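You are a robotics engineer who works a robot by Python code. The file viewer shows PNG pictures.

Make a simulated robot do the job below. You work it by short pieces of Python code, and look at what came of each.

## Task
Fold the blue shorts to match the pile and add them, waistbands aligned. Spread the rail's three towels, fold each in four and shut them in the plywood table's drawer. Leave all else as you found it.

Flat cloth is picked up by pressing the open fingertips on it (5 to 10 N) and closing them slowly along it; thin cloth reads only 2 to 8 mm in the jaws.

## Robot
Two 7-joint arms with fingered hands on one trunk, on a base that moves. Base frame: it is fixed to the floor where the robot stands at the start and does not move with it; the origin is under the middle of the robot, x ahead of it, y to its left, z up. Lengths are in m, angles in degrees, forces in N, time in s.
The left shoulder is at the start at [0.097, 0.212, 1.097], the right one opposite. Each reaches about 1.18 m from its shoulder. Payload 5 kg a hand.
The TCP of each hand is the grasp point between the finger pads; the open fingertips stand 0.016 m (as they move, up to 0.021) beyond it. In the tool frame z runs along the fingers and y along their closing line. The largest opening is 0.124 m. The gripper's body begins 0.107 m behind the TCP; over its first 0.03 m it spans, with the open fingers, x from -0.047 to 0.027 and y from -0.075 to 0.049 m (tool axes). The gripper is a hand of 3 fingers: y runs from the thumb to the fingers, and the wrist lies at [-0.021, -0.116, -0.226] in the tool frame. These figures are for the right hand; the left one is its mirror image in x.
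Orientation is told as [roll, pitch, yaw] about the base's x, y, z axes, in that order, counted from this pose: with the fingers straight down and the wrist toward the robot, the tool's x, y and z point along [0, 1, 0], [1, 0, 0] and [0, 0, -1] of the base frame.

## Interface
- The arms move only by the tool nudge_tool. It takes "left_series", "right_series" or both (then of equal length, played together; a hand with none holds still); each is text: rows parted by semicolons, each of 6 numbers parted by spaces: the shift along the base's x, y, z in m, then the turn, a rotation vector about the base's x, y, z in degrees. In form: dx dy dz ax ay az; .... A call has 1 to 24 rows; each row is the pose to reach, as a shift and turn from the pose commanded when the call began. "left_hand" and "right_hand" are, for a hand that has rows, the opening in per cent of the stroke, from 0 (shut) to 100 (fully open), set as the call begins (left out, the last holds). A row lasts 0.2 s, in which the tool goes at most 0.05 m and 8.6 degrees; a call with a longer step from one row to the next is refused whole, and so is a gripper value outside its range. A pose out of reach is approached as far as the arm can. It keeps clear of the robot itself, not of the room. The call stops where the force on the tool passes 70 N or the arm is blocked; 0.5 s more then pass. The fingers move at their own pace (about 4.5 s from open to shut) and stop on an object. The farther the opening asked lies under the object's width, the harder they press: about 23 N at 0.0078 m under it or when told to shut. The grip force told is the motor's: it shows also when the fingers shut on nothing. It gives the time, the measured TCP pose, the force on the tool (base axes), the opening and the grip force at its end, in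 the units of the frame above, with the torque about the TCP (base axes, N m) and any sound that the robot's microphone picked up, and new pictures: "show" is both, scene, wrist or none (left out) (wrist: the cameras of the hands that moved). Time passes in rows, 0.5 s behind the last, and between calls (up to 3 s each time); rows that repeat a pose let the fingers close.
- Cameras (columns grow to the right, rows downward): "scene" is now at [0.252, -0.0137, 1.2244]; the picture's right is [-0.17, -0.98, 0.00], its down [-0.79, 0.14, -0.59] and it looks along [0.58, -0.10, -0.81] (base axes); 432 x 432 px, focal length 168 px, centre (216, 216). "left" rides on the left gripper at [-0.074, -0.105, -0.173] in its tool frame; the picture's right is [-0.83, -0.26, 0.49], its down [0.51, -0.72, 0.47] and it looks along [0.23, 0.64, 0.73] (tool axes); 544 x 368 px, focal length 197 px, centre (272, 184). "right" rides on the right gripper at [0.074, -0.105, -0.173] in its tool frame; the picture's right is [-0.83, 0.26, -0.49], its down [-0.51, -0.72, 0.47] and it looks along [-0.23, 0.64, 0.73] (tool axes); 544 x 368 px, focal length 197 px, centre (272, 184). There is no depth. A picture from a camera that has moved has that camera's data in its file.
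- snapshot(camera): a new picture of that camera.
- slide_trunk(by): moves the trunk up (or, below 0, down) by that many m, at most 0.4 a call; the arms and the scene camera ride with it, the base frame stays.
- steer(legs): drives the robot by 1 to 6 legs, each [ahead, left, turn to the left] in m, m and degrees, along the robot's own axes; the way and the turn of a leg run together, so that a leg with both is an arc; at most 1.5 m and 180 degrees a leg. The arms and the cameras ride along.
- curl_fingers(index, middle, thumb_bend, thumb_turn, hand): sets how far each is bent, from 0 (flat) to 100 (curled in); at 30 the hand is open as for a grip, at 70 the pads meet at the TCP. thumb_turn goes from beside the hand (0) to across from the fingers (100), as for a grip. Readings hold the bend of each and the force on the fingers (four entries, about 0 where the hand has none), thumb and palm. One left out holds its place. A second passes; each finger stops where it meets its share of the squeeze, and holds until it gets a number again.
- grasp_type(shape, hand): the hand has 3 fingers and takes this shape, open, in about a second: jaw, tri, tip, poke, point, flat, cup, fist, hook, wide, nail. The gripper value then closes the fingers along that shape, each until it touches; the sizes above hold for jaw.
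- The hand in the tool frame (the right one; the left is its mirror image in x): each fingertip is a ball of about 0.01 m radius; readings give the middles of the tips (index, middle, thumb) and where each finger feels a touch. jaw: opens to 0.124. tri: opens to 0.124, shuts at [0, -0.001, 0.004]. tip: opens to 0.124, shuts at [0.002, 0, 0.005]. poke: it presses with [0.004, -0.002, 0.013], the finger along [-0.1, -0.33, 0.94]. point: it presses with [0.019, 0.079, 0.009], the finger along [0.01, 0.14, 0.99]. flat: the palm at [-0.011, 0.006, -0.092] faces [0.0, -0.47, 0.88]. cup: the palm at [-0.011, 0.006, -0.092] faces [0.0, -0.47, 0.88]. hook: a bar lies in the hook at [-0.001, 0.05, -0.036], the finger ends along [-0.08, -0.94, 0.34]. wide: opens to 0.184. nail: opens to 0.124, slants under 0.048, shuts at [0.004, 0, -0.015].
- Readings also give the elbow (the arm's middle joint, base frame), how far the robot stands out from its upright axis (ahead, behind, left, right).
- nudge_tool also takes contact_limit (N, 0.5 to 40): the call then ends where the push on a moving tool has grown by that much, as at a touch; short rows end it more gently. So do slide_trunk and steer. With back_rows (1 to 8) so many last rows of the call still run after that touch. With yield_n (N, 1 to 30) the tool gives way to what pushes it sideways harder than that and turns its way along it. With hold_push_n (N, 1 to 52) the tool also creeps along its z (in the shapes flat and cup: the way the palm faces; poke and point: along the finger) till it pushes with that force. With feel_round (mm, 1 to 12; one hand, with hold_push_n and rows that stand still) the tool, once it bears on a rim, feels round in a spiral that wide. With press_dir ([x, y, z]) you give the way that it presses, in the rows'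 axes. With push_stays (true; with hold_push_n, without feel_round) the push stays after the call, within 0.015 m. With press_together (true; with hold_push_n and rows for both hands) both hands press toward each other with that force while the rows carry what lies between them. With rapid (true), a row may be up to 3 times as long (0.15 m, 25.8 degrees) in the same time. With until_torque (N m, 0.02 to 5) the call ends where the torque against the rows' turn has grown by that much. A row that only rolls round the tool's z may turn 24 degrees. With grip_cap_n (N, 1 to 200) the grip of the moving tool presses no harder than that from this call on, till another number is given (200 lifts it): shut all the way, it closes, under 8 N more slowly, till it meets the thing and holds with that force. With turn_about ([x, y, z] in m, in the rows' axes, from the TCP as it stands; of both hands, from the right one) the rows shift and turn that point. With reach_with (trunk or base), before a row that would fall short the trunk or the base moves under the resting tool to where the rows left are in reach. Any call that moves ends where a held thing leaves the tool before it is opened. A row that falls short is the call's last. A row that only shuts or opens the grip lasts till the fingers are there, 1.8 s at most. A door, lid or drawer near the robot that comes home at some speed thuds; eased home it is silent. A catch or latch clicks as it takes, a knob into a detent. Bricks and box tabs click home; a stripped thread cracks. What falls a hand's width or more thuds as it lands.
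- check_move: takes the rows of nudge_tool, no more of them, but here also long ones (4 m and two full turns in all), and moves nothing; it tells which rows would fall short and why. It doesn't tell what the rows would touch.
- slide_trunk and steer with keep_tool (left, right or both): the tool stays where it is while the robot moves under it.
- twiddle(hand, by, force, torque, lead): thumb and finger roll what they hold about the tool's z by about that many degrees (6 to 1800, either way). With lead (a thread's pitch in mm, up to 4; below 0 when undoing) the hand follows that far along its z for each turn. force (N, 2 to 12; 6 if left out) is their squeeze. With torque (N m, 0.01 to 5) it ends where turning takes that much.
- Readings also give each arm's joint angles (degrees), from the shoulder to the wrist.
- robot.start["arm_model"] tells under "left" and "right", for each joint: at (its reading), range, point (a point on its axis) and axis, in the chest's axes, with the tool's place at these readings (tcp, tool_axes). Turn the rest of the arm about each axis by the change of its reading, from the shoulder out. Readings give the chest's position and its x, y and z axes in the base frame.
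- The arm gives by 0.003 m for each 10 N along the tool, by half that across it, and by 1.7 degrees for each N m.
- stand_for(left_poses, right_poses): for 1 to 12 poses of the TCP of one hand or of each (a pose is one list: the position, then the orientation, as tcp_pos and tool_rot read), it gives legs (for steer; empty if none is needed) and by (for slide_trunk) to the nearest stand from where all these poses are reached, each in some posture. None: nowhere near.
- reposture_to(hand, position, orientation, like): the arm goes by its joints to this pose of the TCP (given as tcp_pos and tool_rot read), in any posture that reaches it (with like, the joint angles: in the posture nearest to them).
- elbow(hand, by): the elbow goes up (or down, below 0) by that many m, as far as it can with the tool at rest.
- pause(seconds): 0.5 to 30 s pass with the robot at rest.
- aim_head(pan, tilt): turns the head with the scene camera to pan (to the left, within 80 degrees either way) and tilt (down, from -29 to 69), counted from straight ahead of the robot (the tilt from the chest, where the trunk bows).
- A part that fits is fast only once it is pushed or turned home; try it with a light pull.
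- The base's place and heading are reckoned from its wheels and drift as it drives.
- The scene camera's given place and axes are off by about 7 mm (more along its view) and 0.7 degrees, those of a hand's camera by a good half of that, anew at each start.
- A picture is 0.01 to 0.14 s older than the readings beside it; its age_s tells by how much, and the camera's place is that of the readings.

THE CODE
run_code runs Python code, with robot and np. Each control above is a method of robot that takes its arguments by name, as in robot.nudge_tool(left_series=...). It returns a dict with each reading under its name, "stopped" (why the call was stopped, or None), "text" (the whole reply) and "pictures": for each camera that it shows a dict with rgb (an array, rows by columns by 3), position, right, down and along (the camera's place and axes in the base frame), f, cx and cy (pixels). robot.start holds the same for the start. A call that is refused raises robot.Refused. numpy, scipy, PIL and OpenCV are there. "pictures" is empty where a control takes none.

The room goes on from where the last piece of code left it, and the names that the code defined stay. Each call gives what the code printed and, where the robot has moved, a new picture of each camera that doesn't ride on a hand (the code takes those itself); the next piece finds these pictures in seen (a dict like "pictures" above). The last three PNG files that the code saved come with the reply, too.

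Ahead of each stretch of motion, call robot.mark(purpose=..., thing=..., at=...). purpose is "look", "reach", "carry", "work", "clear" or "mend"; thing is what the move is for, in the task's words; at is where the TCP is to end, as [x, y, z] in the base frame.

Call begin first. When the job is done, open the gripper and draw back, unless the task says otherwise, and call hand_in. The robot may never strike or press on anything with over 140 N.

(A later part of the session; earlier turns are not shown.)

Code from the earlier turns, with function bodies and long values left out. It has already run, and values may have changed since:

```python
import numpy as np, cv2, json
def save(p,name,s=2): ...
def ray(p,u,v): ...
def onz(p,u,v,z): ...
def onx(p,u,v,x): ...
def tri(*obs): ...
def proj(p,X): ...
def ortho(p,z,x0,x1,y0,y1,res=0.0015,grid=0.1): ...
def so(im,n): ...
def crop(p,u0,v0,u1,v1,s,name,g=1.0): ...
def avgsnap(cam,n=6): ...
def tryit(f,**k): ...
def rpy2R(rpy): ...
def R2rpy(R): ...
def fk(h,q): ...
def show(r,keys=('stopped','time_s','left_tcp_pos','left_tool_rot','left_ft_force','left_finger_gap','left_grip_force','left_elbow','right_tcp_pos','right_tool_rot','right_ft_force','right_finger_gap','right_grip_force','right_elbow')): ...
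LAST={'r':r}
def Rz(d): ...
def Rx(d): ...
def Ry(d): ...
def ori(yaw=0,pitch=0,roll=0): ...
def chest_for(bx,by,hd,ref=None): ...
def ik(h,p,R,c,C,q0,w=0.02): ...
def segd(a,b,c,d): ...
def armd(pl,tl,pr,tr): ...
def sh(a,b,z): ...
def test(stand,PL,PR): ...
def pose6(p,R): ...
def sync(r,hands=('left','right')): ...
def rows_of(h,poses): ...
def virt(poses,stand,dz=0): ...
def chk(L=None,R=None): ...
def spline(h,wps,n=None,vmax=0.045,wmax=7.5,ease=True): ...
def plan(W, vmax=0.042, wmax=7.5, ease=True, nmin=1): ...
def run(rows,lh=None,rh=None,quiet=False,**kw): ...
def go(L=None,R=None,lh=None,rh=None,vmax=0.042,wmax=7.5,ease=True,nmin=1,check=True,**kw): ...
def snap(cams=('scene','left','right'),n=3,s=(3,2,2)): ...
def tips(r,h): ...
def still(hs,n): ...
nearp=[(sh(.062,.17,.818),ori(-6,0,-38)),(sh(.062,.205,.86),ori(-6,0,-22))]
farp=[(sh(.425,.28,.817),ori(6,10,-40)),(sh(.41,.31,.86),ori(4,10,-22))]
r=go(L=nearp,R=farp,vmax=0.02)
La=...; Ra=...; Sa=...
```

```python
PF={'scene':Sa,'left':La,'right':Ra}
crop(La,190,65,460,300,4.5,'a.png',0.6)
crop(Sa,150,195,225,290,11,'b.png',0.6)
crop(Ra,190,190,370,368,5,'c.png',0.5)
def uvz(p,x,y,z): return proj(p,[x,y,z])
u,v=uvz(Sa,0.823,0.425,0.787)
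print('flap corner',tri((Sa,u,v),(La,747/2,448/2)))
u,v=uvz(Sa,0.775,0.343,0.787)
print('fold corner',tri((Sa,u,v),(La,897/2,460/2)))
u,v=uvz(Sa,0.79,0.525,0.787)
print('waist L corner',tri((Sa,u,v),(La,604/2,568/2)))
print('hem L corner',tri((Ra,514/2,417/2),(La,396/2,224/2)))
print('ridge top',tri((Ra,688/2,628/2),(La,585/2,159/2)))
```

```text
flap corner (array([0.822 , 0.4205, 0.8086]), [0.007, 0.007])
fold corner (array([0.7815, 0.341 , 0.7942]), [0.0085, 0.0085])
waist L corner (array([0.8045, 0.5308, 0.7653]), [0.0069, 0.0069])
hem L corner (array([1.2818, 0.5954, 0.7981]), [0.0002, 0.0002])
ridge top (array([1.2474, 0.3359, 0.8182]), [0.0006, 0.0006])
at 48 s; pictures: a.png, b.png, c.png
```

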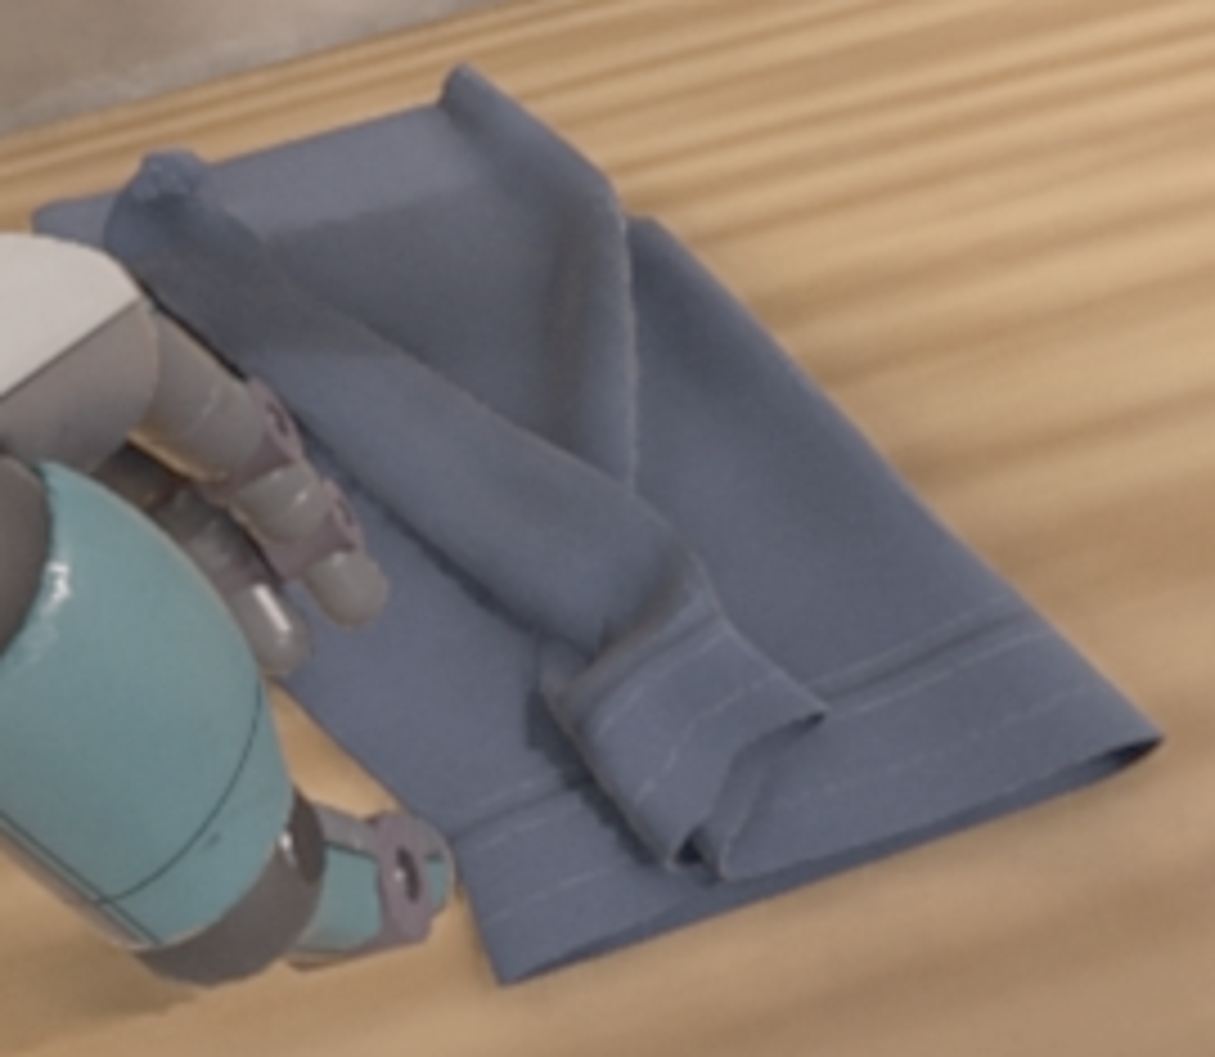

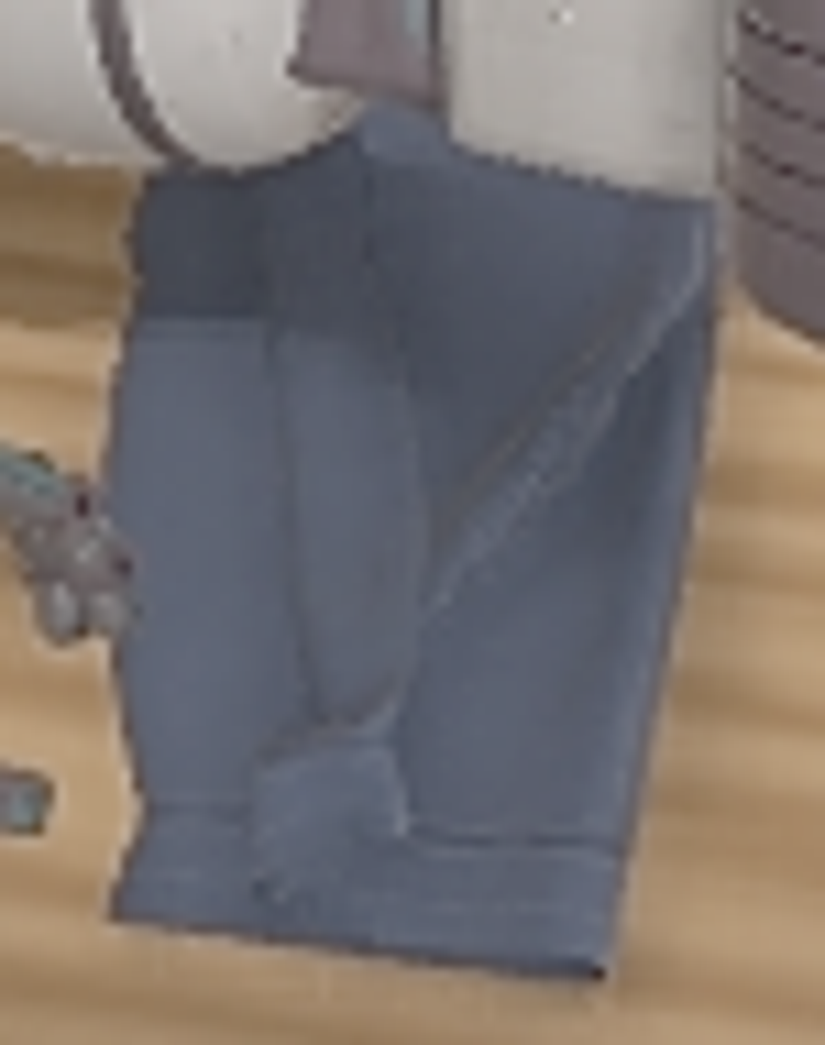

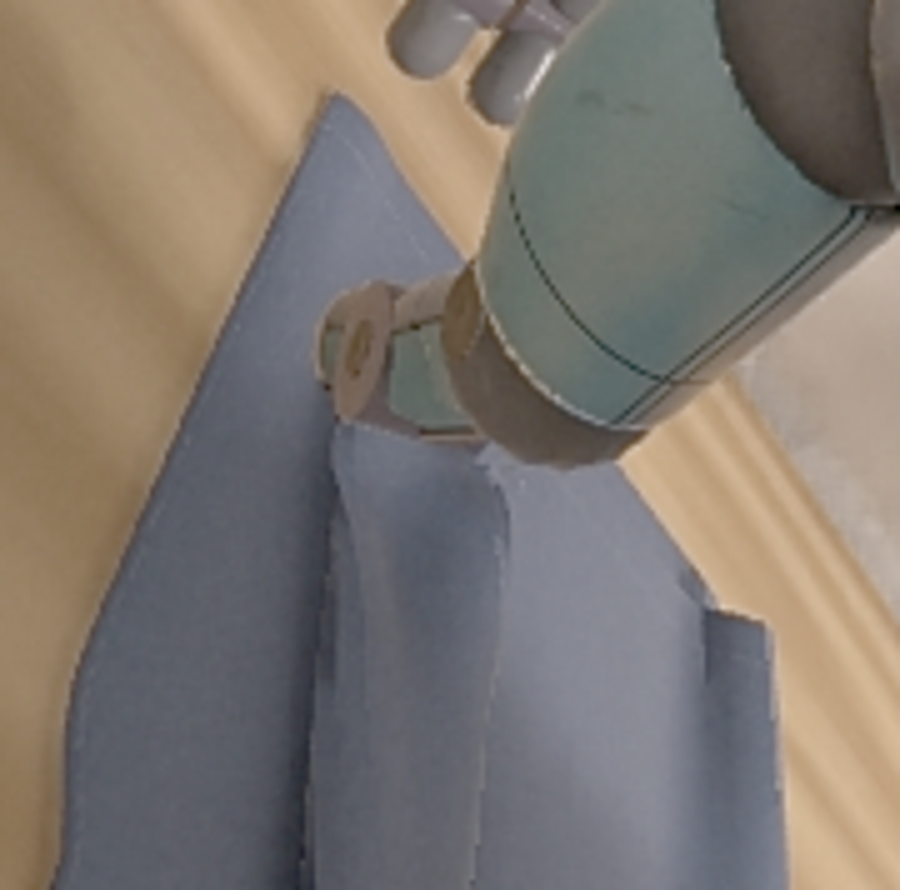

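```python
sync(LAST['r'])
robot.mark(purpose="mend",thing="blue shorts",at=[float(v) for v in sh(.375,.33,.806)])
r=go(L=[(sh(.075,.12,.865),ori(-4,0,-8)),(sh(.078,.056,.845),ori(-2)),(sh(.078,.054,.806),ori(-2))],
     R=[(sh(.385,.21,.865),ori(4,4,-8)),(sh(.375,.133,.845),ori(4)),(sh(.375,.13,.806),ori(4))],lh=68,rh=68,vmax=0.025)
if r and not r['stopped']:
    P1=snap(('left','right'))
    r=go(L=[(sh(.074,.15,.806),ori(-2))],R=[(sh(.378,.24,.806),ori(4))],vmax=0.012,ease=False,contact_limit=3)
    P=snap()
```

```text
stopped=None | time_s=50.6 | Ltcp_pos=[0.8576, 0.389, 0.8064] | Ltool_rot=[-0.3, 0.3, -2.1] | Lft_force=[0.1, -0.1, 0.1] | Lfinger_gap=0.0832 | Lgrip_force=0.2 | Lelbow=[0.445, 0.7132, 0.8969] | Rtcp_pos=[1.1604, 0.4352, 0.8061] | Rtool_rot=[-0.2, -0.3, 4.4] | Rft_force=[0.1, -0.3, 0.2] | Rfinger_gap=0.084 | Rgrip_force=0.1 | Relbow=[0.8901, -0.0079, 1.0578]
>> ["left joints allow a turn about the tool's z of: [140.0, -80.0]", "right joints allow a turn about the tool's z of: [120.0, -210.0]"]
stopped=None | time_s=55.5 | Ltcp_pos=[0.8632, 0.4844, 0.8064] | Ltool_rot=[-0.3, 0.2, -2.2] | Lft_force=[0.3, -1.2, 0.5] | Lfinger_gap=0.0844 | Lgrip_force=0.1 | Lelbow=[0.4099, 0.7799, 0.9381] | Rtcp_pos=[1.1743, 0.5441, 0.8063] | Rtool_rot=[-0.3, -0.3, 4.3] | Rft_force=[0.0, -0.4, 0.4] | Rfinger_gap=0.0848 | Rgrip_force=0.0 | Relbow=[0.9001, 0.103, 1.0618]
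>> ["left joints allow a turn about the tool's z of: [140.0, -80.0]", "right joints allow a turn about the tool's z of: [90.0, -130.0]"]
at 56 s; pictures: scene, s.png, l.png, r.png
```

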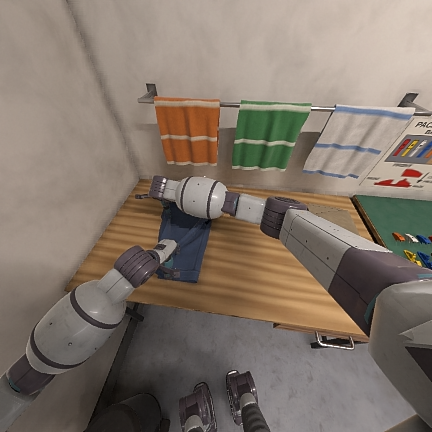

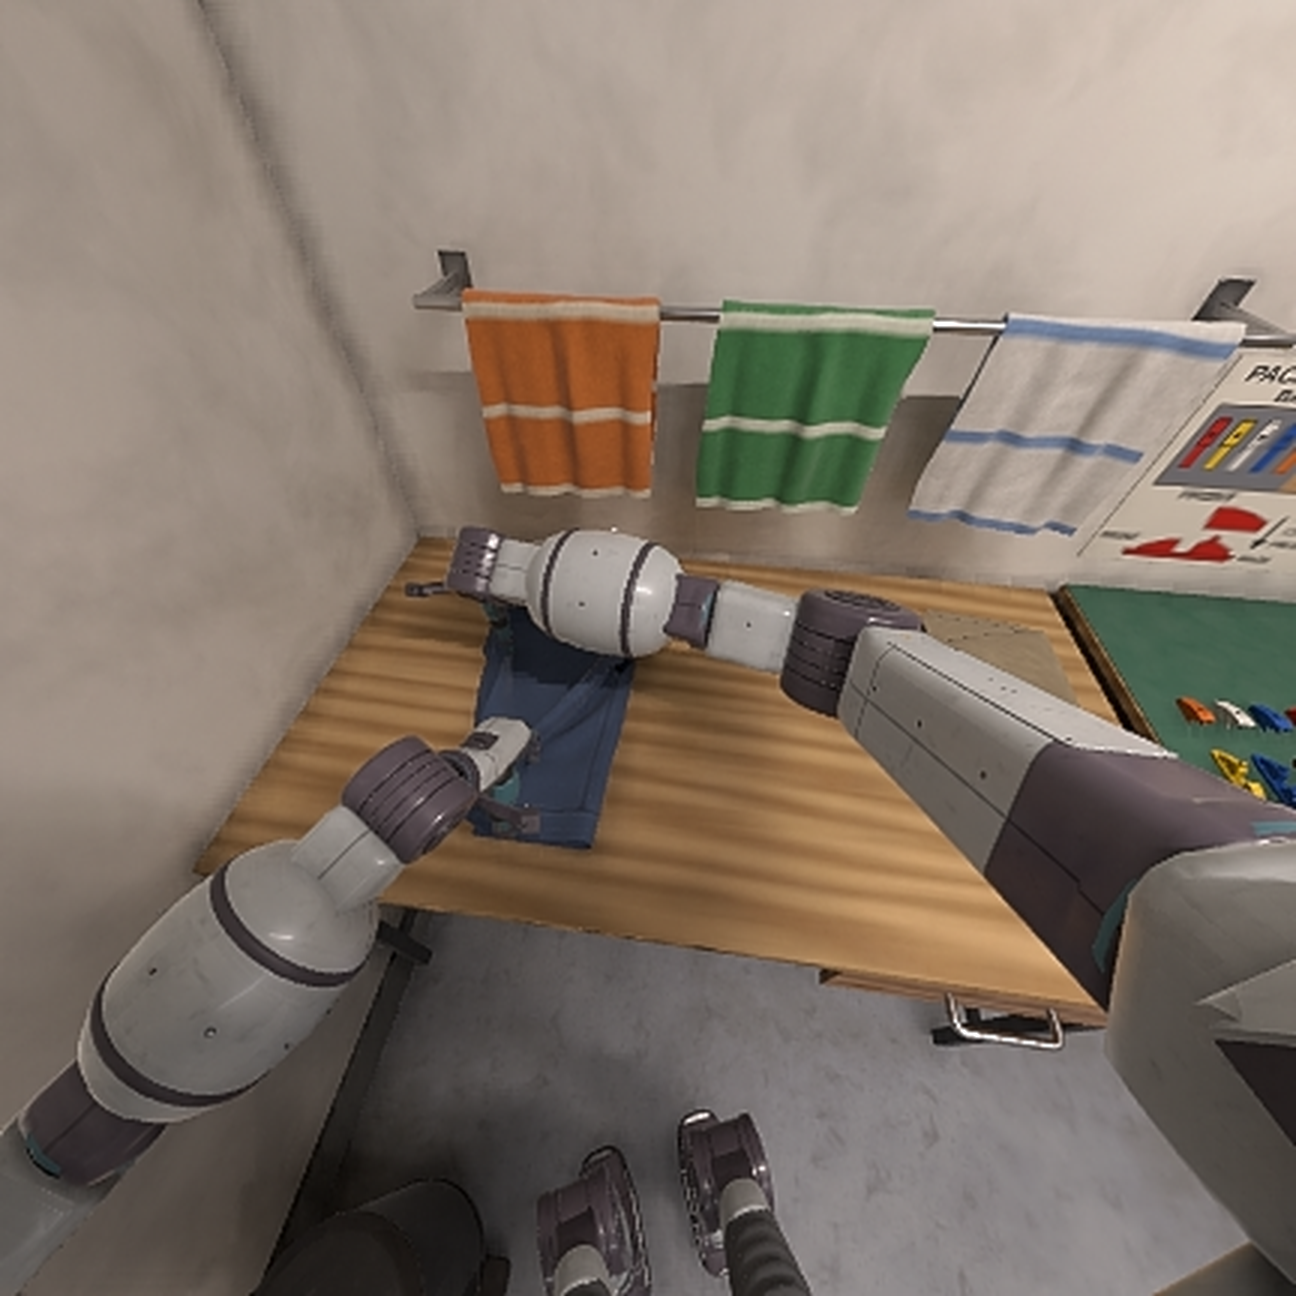

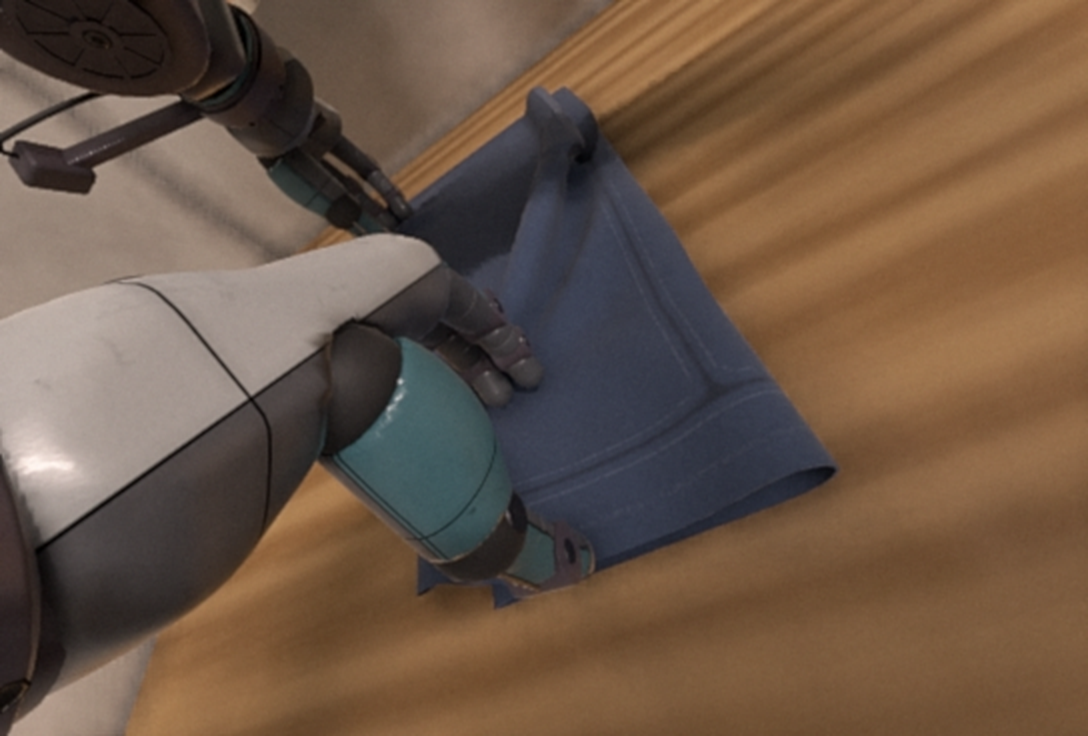

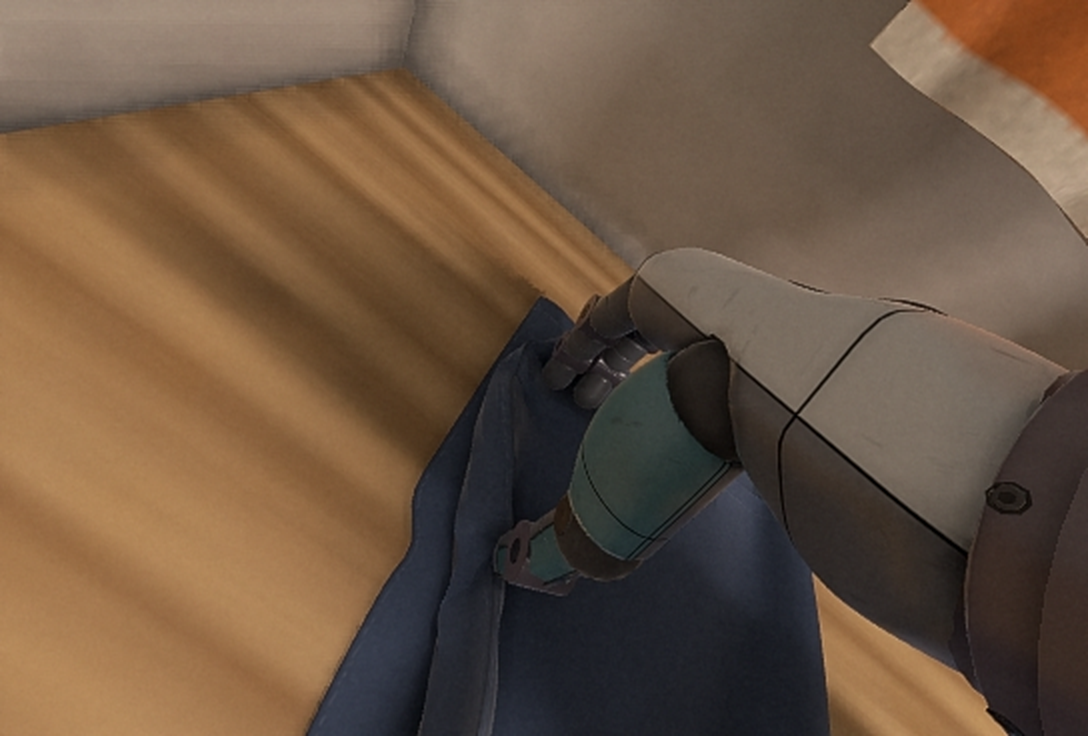

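```python
La=avgsnap('left',8);Sa=avgsnap('scene',8);Ra=avgsnap('right',8)
so(np.hstack([ortho(Sa,0.787,0.7,1.35,0.25,0.7,0.0008),ortho(La,0.787,0.7,1.35,0.25,0.7,0.0008)]),'c.png')
crop(Ra,140,130,400,368,4.5,'b.png',0.5)
crop(La,170,30,440,320,4,'a.png',0.6)
```

```text
at 56 s; pictures: c.png, b.png, a.png
```

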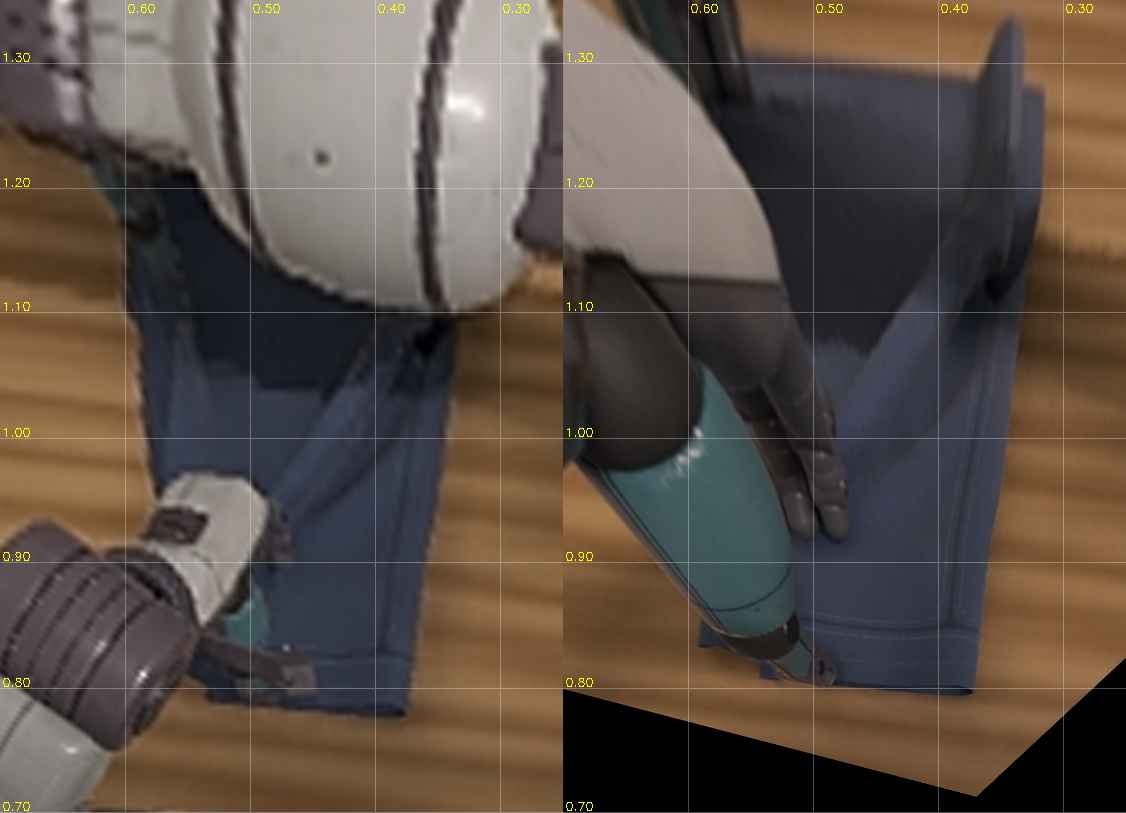

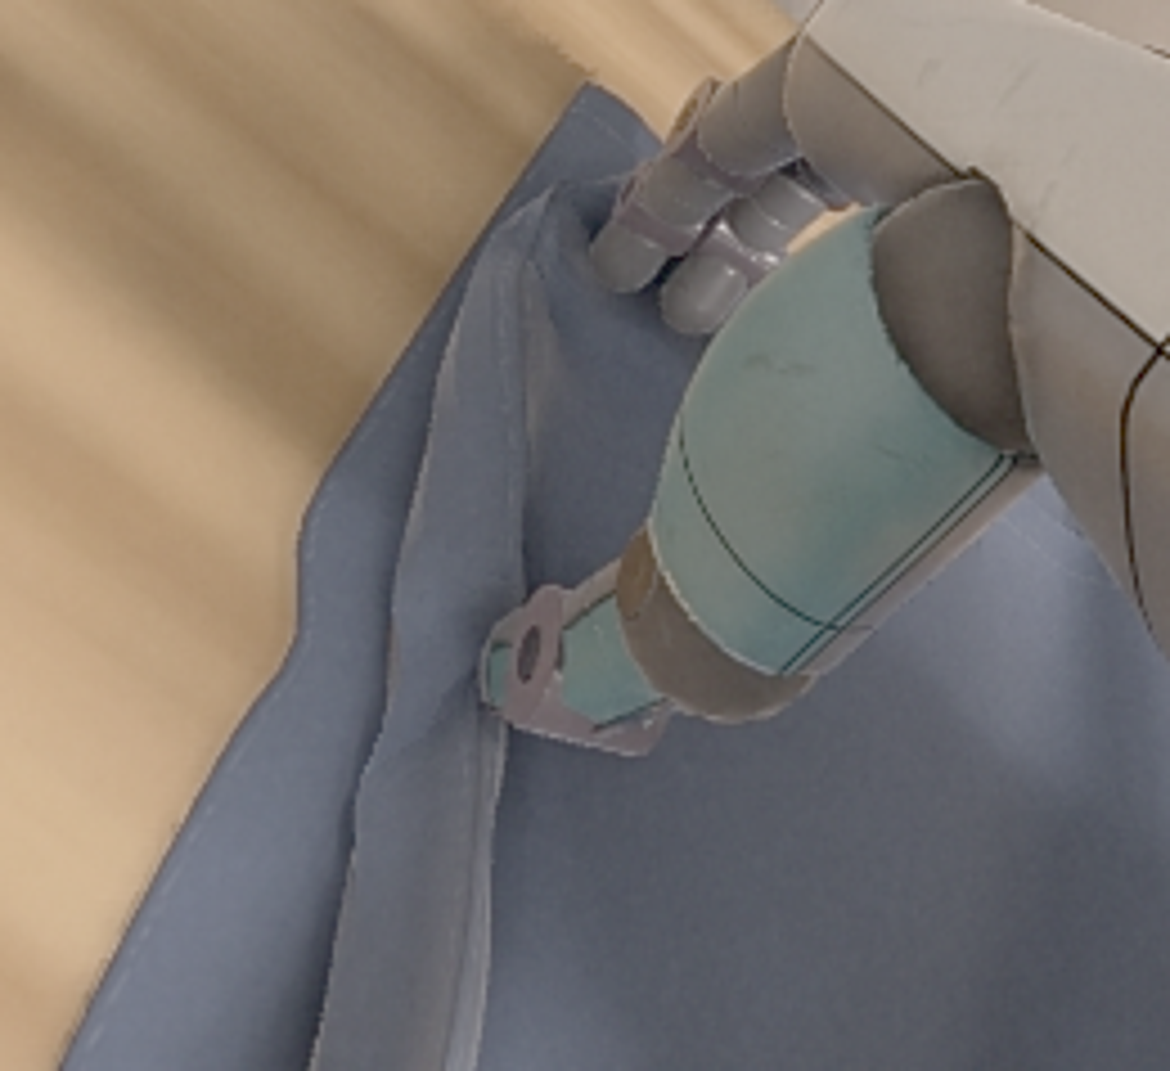

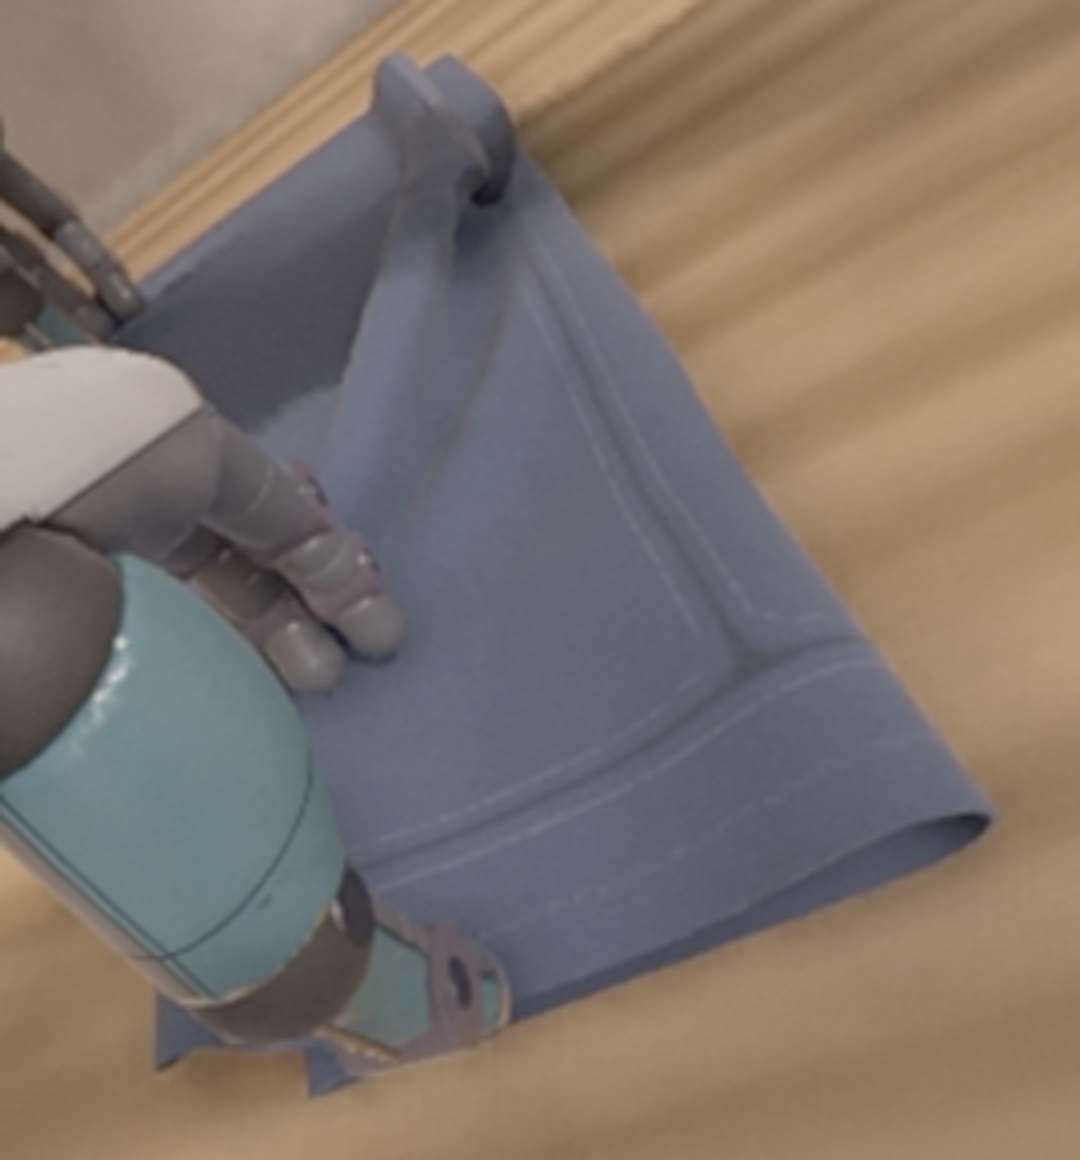

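```python
robot.mark(purpose="mend",thing="blue shorts",at=[1.18,0.60,0.808])
r=go(L=[([0.863,0.483,0.825],ori(-2)),([0.860,0.46,0.835],ori(-3)),([0.858,0.43,0.83],ori(-4)),([0.858,0.42,0.82],ori(-5))],
     R=[([1.174,0.548,0.817],ori(4)),([1.175,0.57,0.820],ori(4)),([1.176,0.592,0.816],ori(4)),([1.177,0.607,0.809],ori(4))],vmax=0.01)
if r:
    La=avgsnap('left',8);Sa=avgsnap('scene',8);Ra=avgsnap('right',8)
    so(np.hstack([ortho(Sa,0.787,0.7,1.35,0.25,0.7,0.0008),ortho(La,0.787,0.7,1.35,0.25,0.7,0.0008)]),'c.png')
    crop(Ra,140,130,440,368,4,'b.png',0.5)
    crop(La,100,30,440,368,3.2,'a.png',0.6)
```

```text
stopped=None | time_s=58.2 | Ltcp_pos=[0.8579, 0.4196, 0.82] | Ltool_rot=[0.0, 0.2, -5.0] | Lft_force=[0.1, 0.1, 0.0] | Lfinger_gap=0.0844 | Lgrip_force=0.0 | Lelbow=[0.44, 0.745, 0.9161] | Rtcp_pos=[1.1771, 0.6065, 0.8089] | Rtool_rot=[-0.3, -0.3, 4.3] | Rft_force=[0.1, -0.3, 0.0] | Rfinger_gap=0.0848 | Rgrip_force=0.1 | Relbow=[0.8941, 0.1691, 1.07]
>> ["left joints allow a turn about the tool's z of: [100.0, -80.0]", "right joints allow a turn about the tool's z of: [60.0, -110.0]"]
at 58 s; pictures: scene, c.png, b.png, a.png
```

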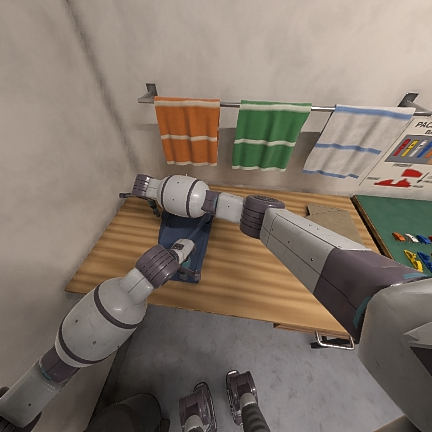

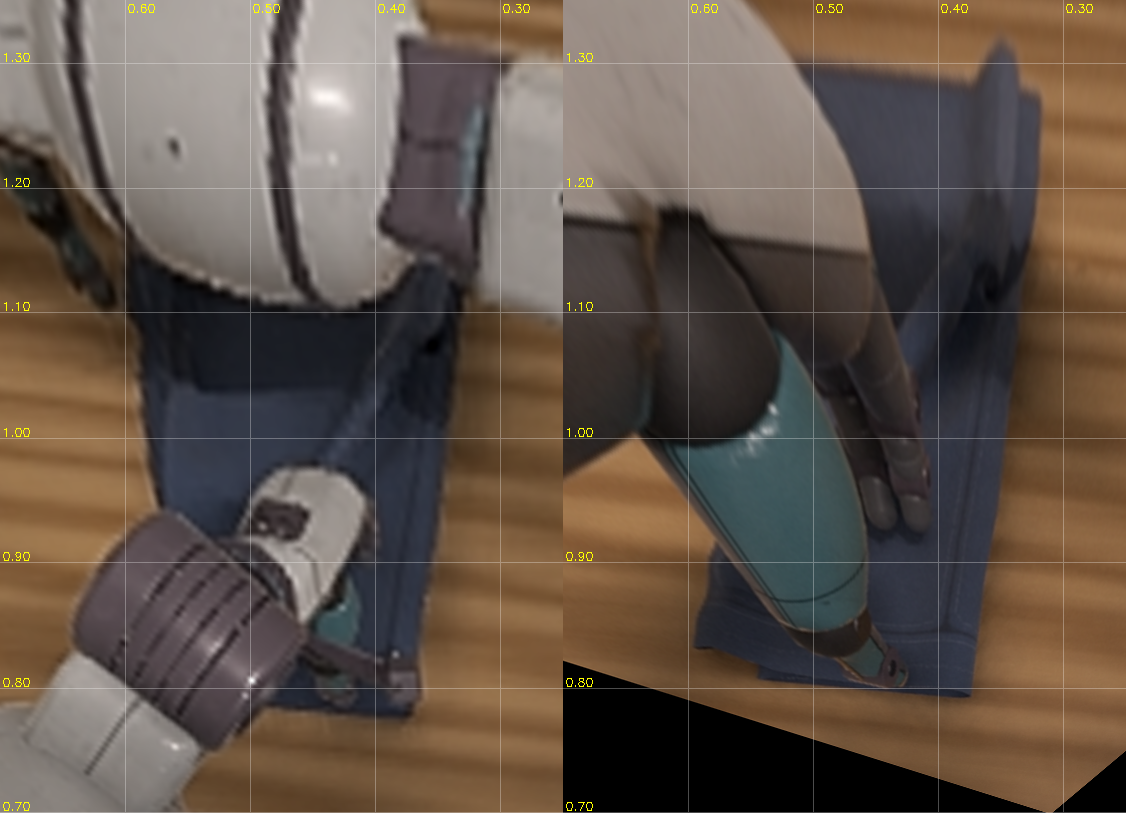

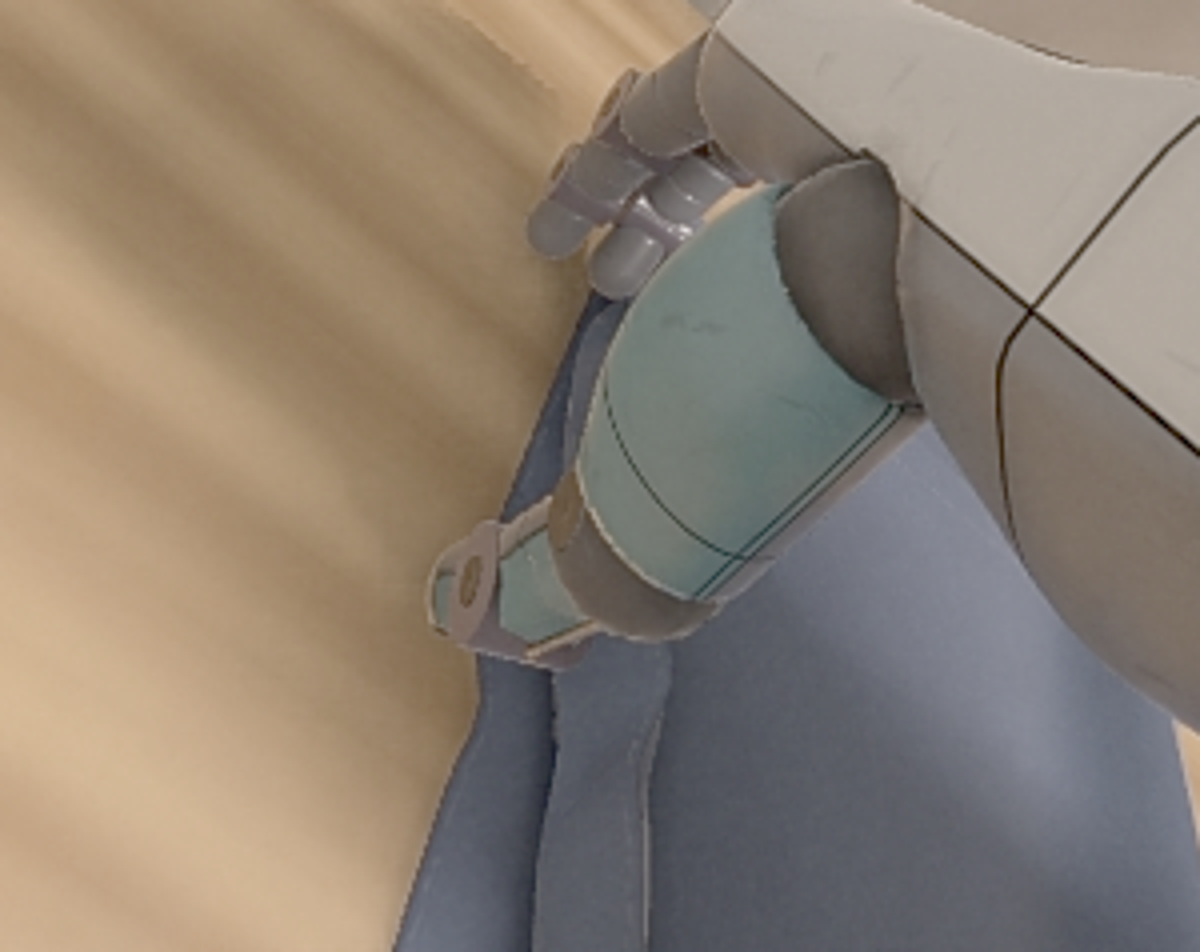

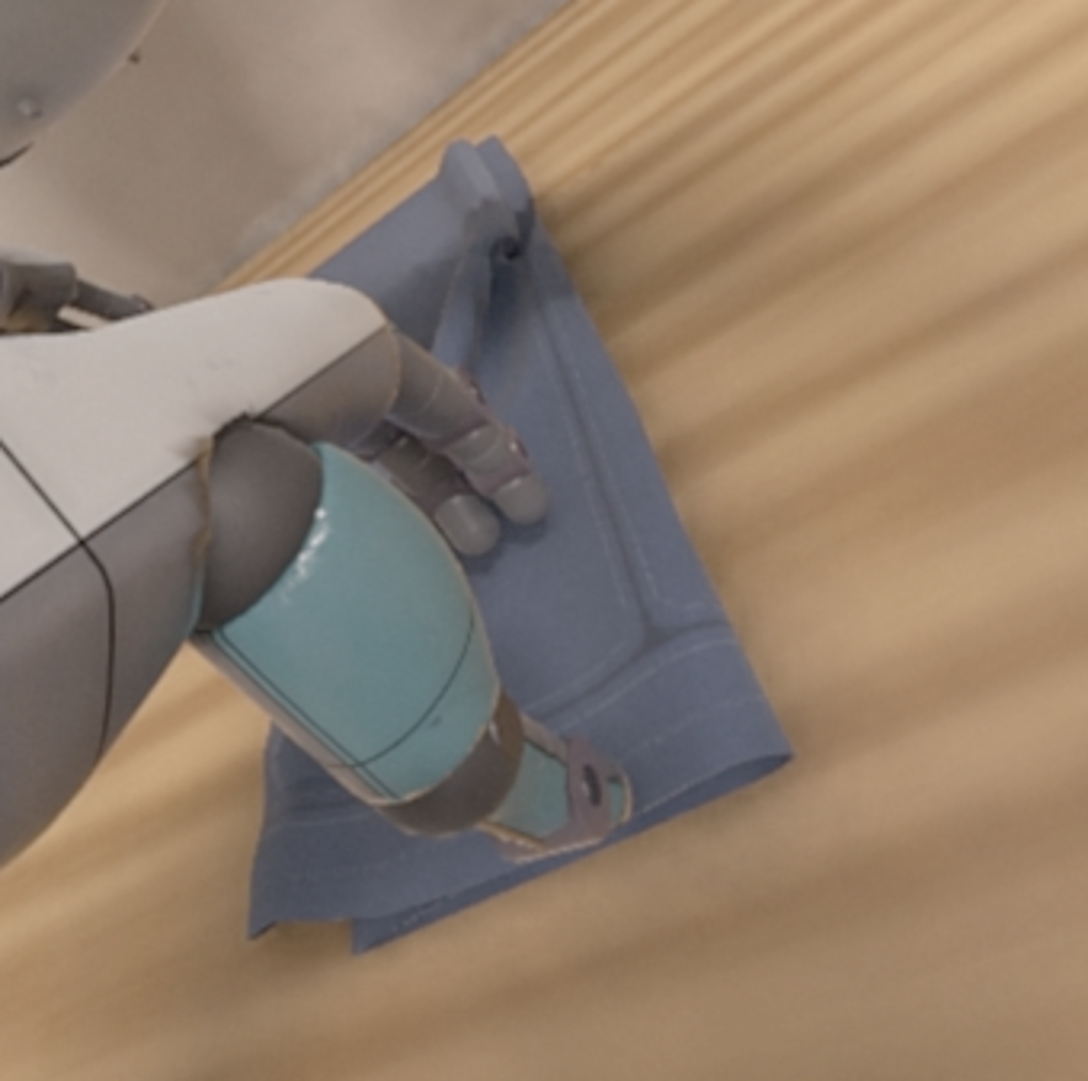

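```python
robot.mark(purpose="mend",thing="blue shorts",at=[1.165,0.40,0.82])
r=go(L=[([0.858,0.418,0.818],ori(-5)),([0.858,0.416,0.814],ori(-5)),([0.858,0.414,0.810],ori(-5))],
     R=[([1.176,0.585,0.835],ori(3)),([1.172,0.47,0.84],ori(0)),([1.168,0.405,0.822],ori(-2))],vmax=0.03)
if r:
    La=avgsnap('left',8);Sa=avgsnap('scene',8);Ra=avgsnap('right',8)
    so(np.hstack([ortho(Sa,0.787,0.7,1.35,0.25,0.7,0.0008),ortho(Ra,0.787,0.7,1.35,0.25,0.7,0.0008)]),'c.png')
    crop(Ra,0,0,544,368,2.3,'b.png',0.5)
    crop(La,100,0,440,368,3,'a.png',0.6)
```

```text
stopped=None | time_s=60.3 | Ltcp_pos=[0.8579, 0.414, 0.8109] | Ltool_rot=[0.0, 0.2, -5.0] | Lft_force=[0.0, -0.1, -0.1] | Lfinger_gap=0.0844 | Lgrip_force=0.1 | Lelbow=[0.438, 0.7399, 0.9131] | Rtcp_pos=[1.1682, 0.4043, 0.8222] | Rtool_rot=[-0.3, -0.2, -1.7] | Rft_force=[0.0, -0.4, -0.1] | Rfinger_gap=0.0848 | Rgrip_force=0.0 | Relbow=[0.89, -0.024, 1.0627]
>> ["left joints allow a turn about the tool's z of: [150.0, -100.0]", "right joints allow a turn about the tool's z of: [110.0, -220.0]"]
at 60 s; pictures: scene, c.png, b.png, a.png
```

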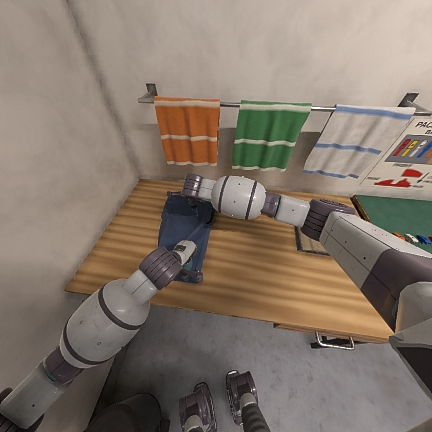

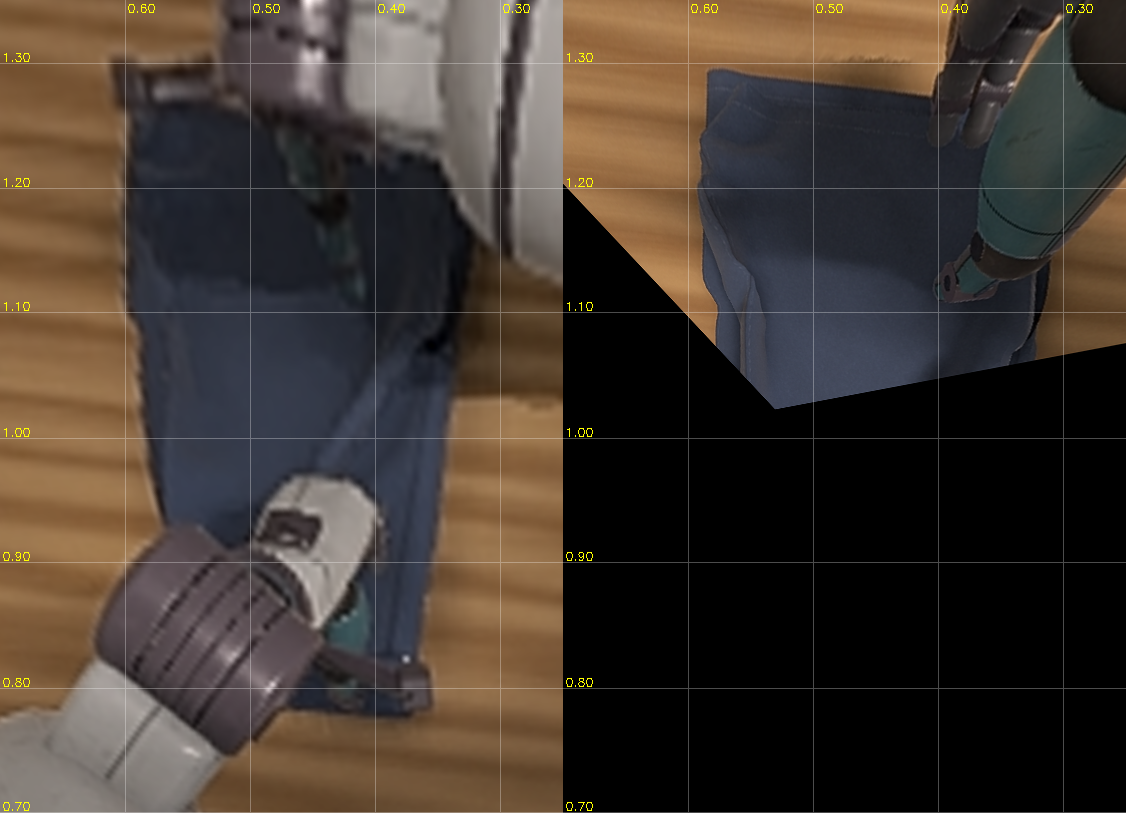

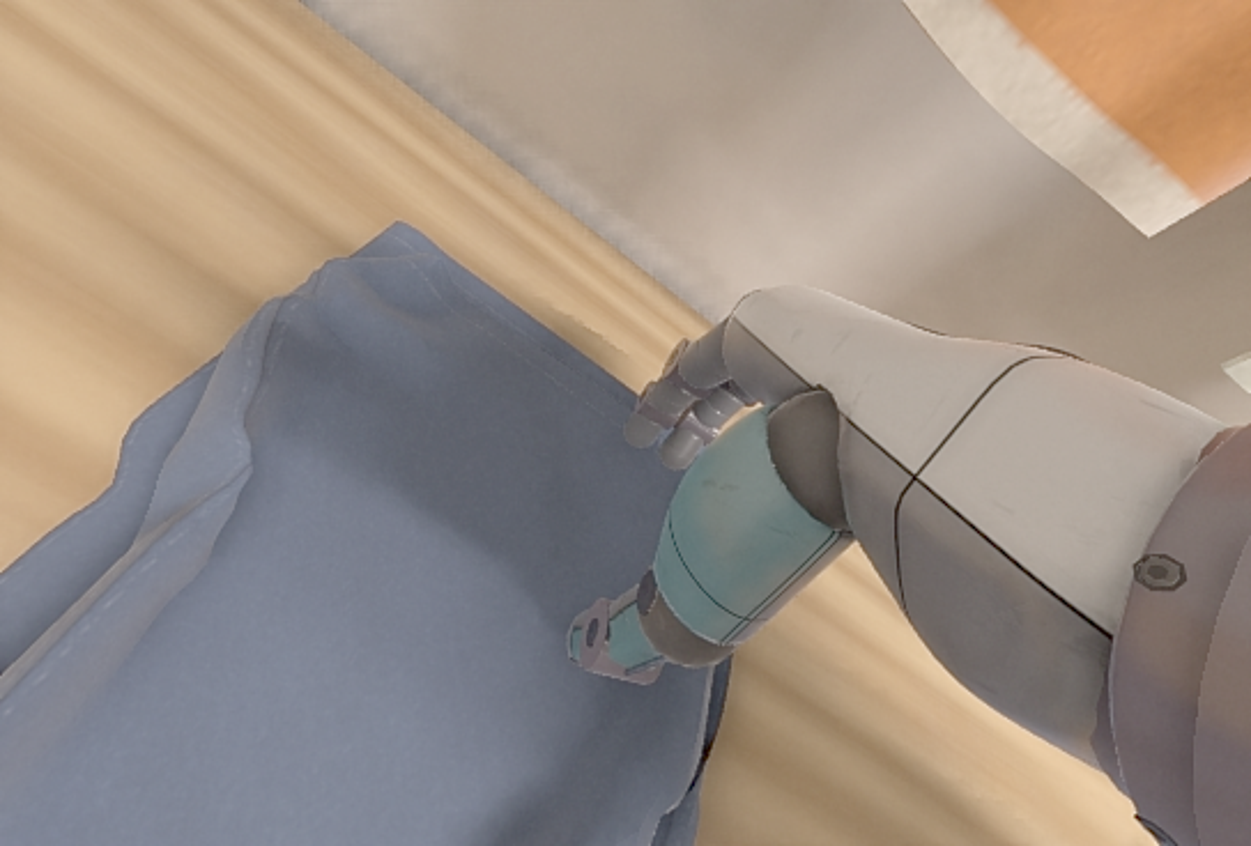

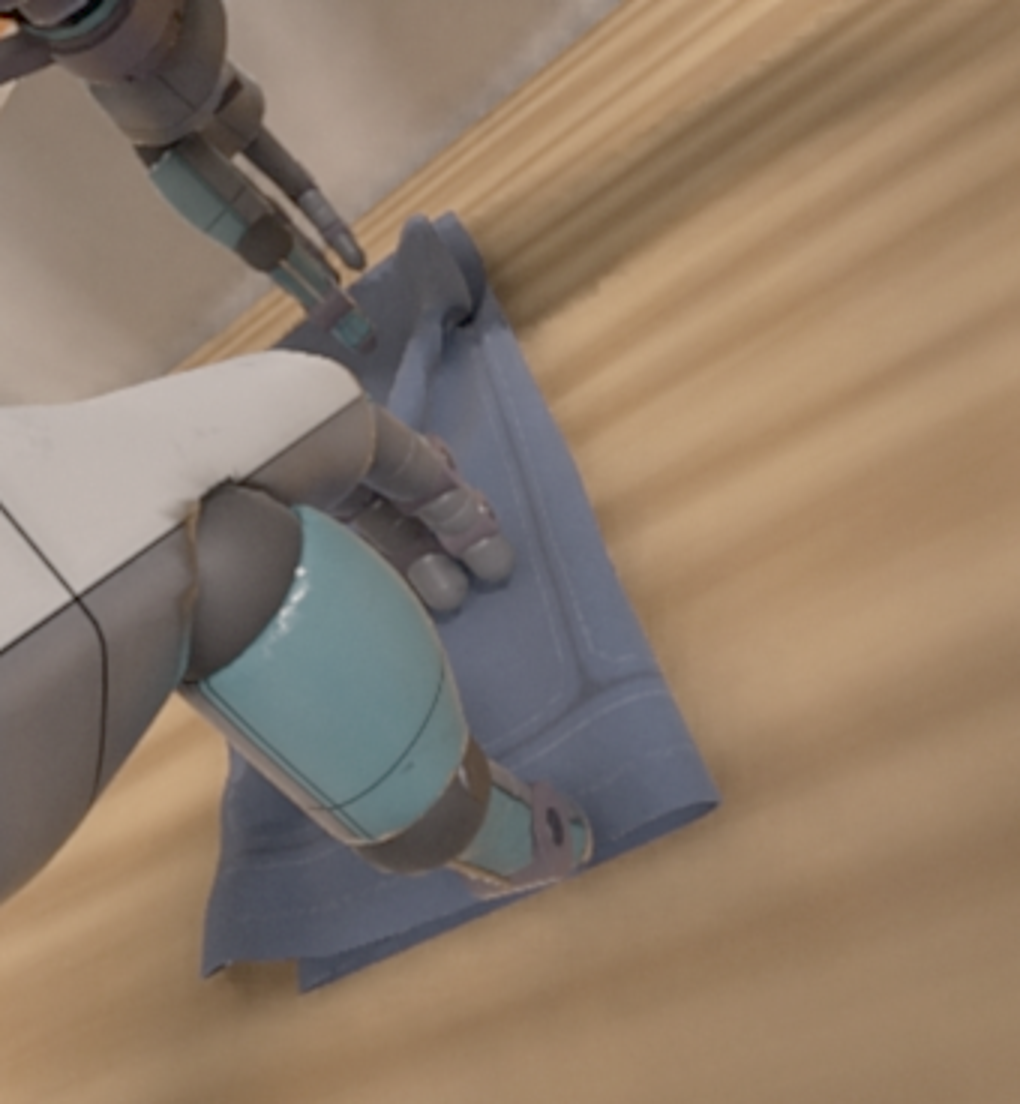

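```python
robot.mark(purpose="mend",thing="blue shorts",at=[0.854,0.37,0.805])
r=go(L=[([0.860,0.414,0.8045],ori(-5))],R=[([1.168,0.412,0.802],ori(-2))],vmax=0.008)
r=go(L=[([0.855,0.372,0.8045],ori(-5))],vmax=0.008,ease=False)
if r:
    La=avgsnap('left',8);Sa=avgsnap('scene',8);Ra=avgsnap('right',8)
    so(np.hstack([ortho(Sa,0.787,0.7,1.35,0.25,0.7,0.0008),ortho(La,0.787,0.7,1.35,0.25,0.7,0.0008)]),'c.png')
    crop(Ra,0,0,544,368,2,'b.png',0.5)
    crop(La,50,0,440,368,2.6,'a.png',0.6)
```

```text
stopped=None | time_s=61.3 | Ltcp_pos=[0.8602, 0.414, 0.8052] | Ltool_rot=[0.0, 0.1, -5.1] | Lft_force=[-0.2, -0.1, 0.0] | Lfinger_gap=0.0844 | Lgrip_force=0.1 | Lelbow=[0.4382, 0.7391, 0.912] | Rtcp_pos=[1.1676, 0.4116, 0.8018] | Rtool_rot=[-0.5, -0.1, -1.7] | Rft_force=[0.0, 0.0, 0.4] | Rfinger_gap=0.0848 | Rgrip_force=0.1 | Relbow=[0.888, -0.0149, 1.0571]
>> ["left joints allow a turn about the tool's z of: [150.0, -90.0]", "right joints allow a turn about the tool's z of: [120.0, -210.0]"]
stopped=None | time_s=62.8 | Ltcp_pos=[0.8552, 0.3724, 0.8055] | Ltool_rot=[0.0, 0.0, -4.9] | Lft_force=[0.3, 1.3, 1.2] | Lfinger_gap=0.0844 | Lgrip_force=0.0 | Lelbow=[0.451, 0.71, 0.896] | Rtcp_pos=[1.1676, 0.4115, 0.8021] | Rtool_rot=[-0.4, -0.1, -1.7] | Rft_force=[0.3, -0.4, 0.4] | Rfinger_gap=0.0848 | Rgrip_force=0.0 | Relbow=[0.8881, -0.016, 1.057]
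>> ["left joints allow a turn about the tool's z of: [140.0, -80.0]"]
at 63 s; pictures: scene, c.png, b.png, a.png
```

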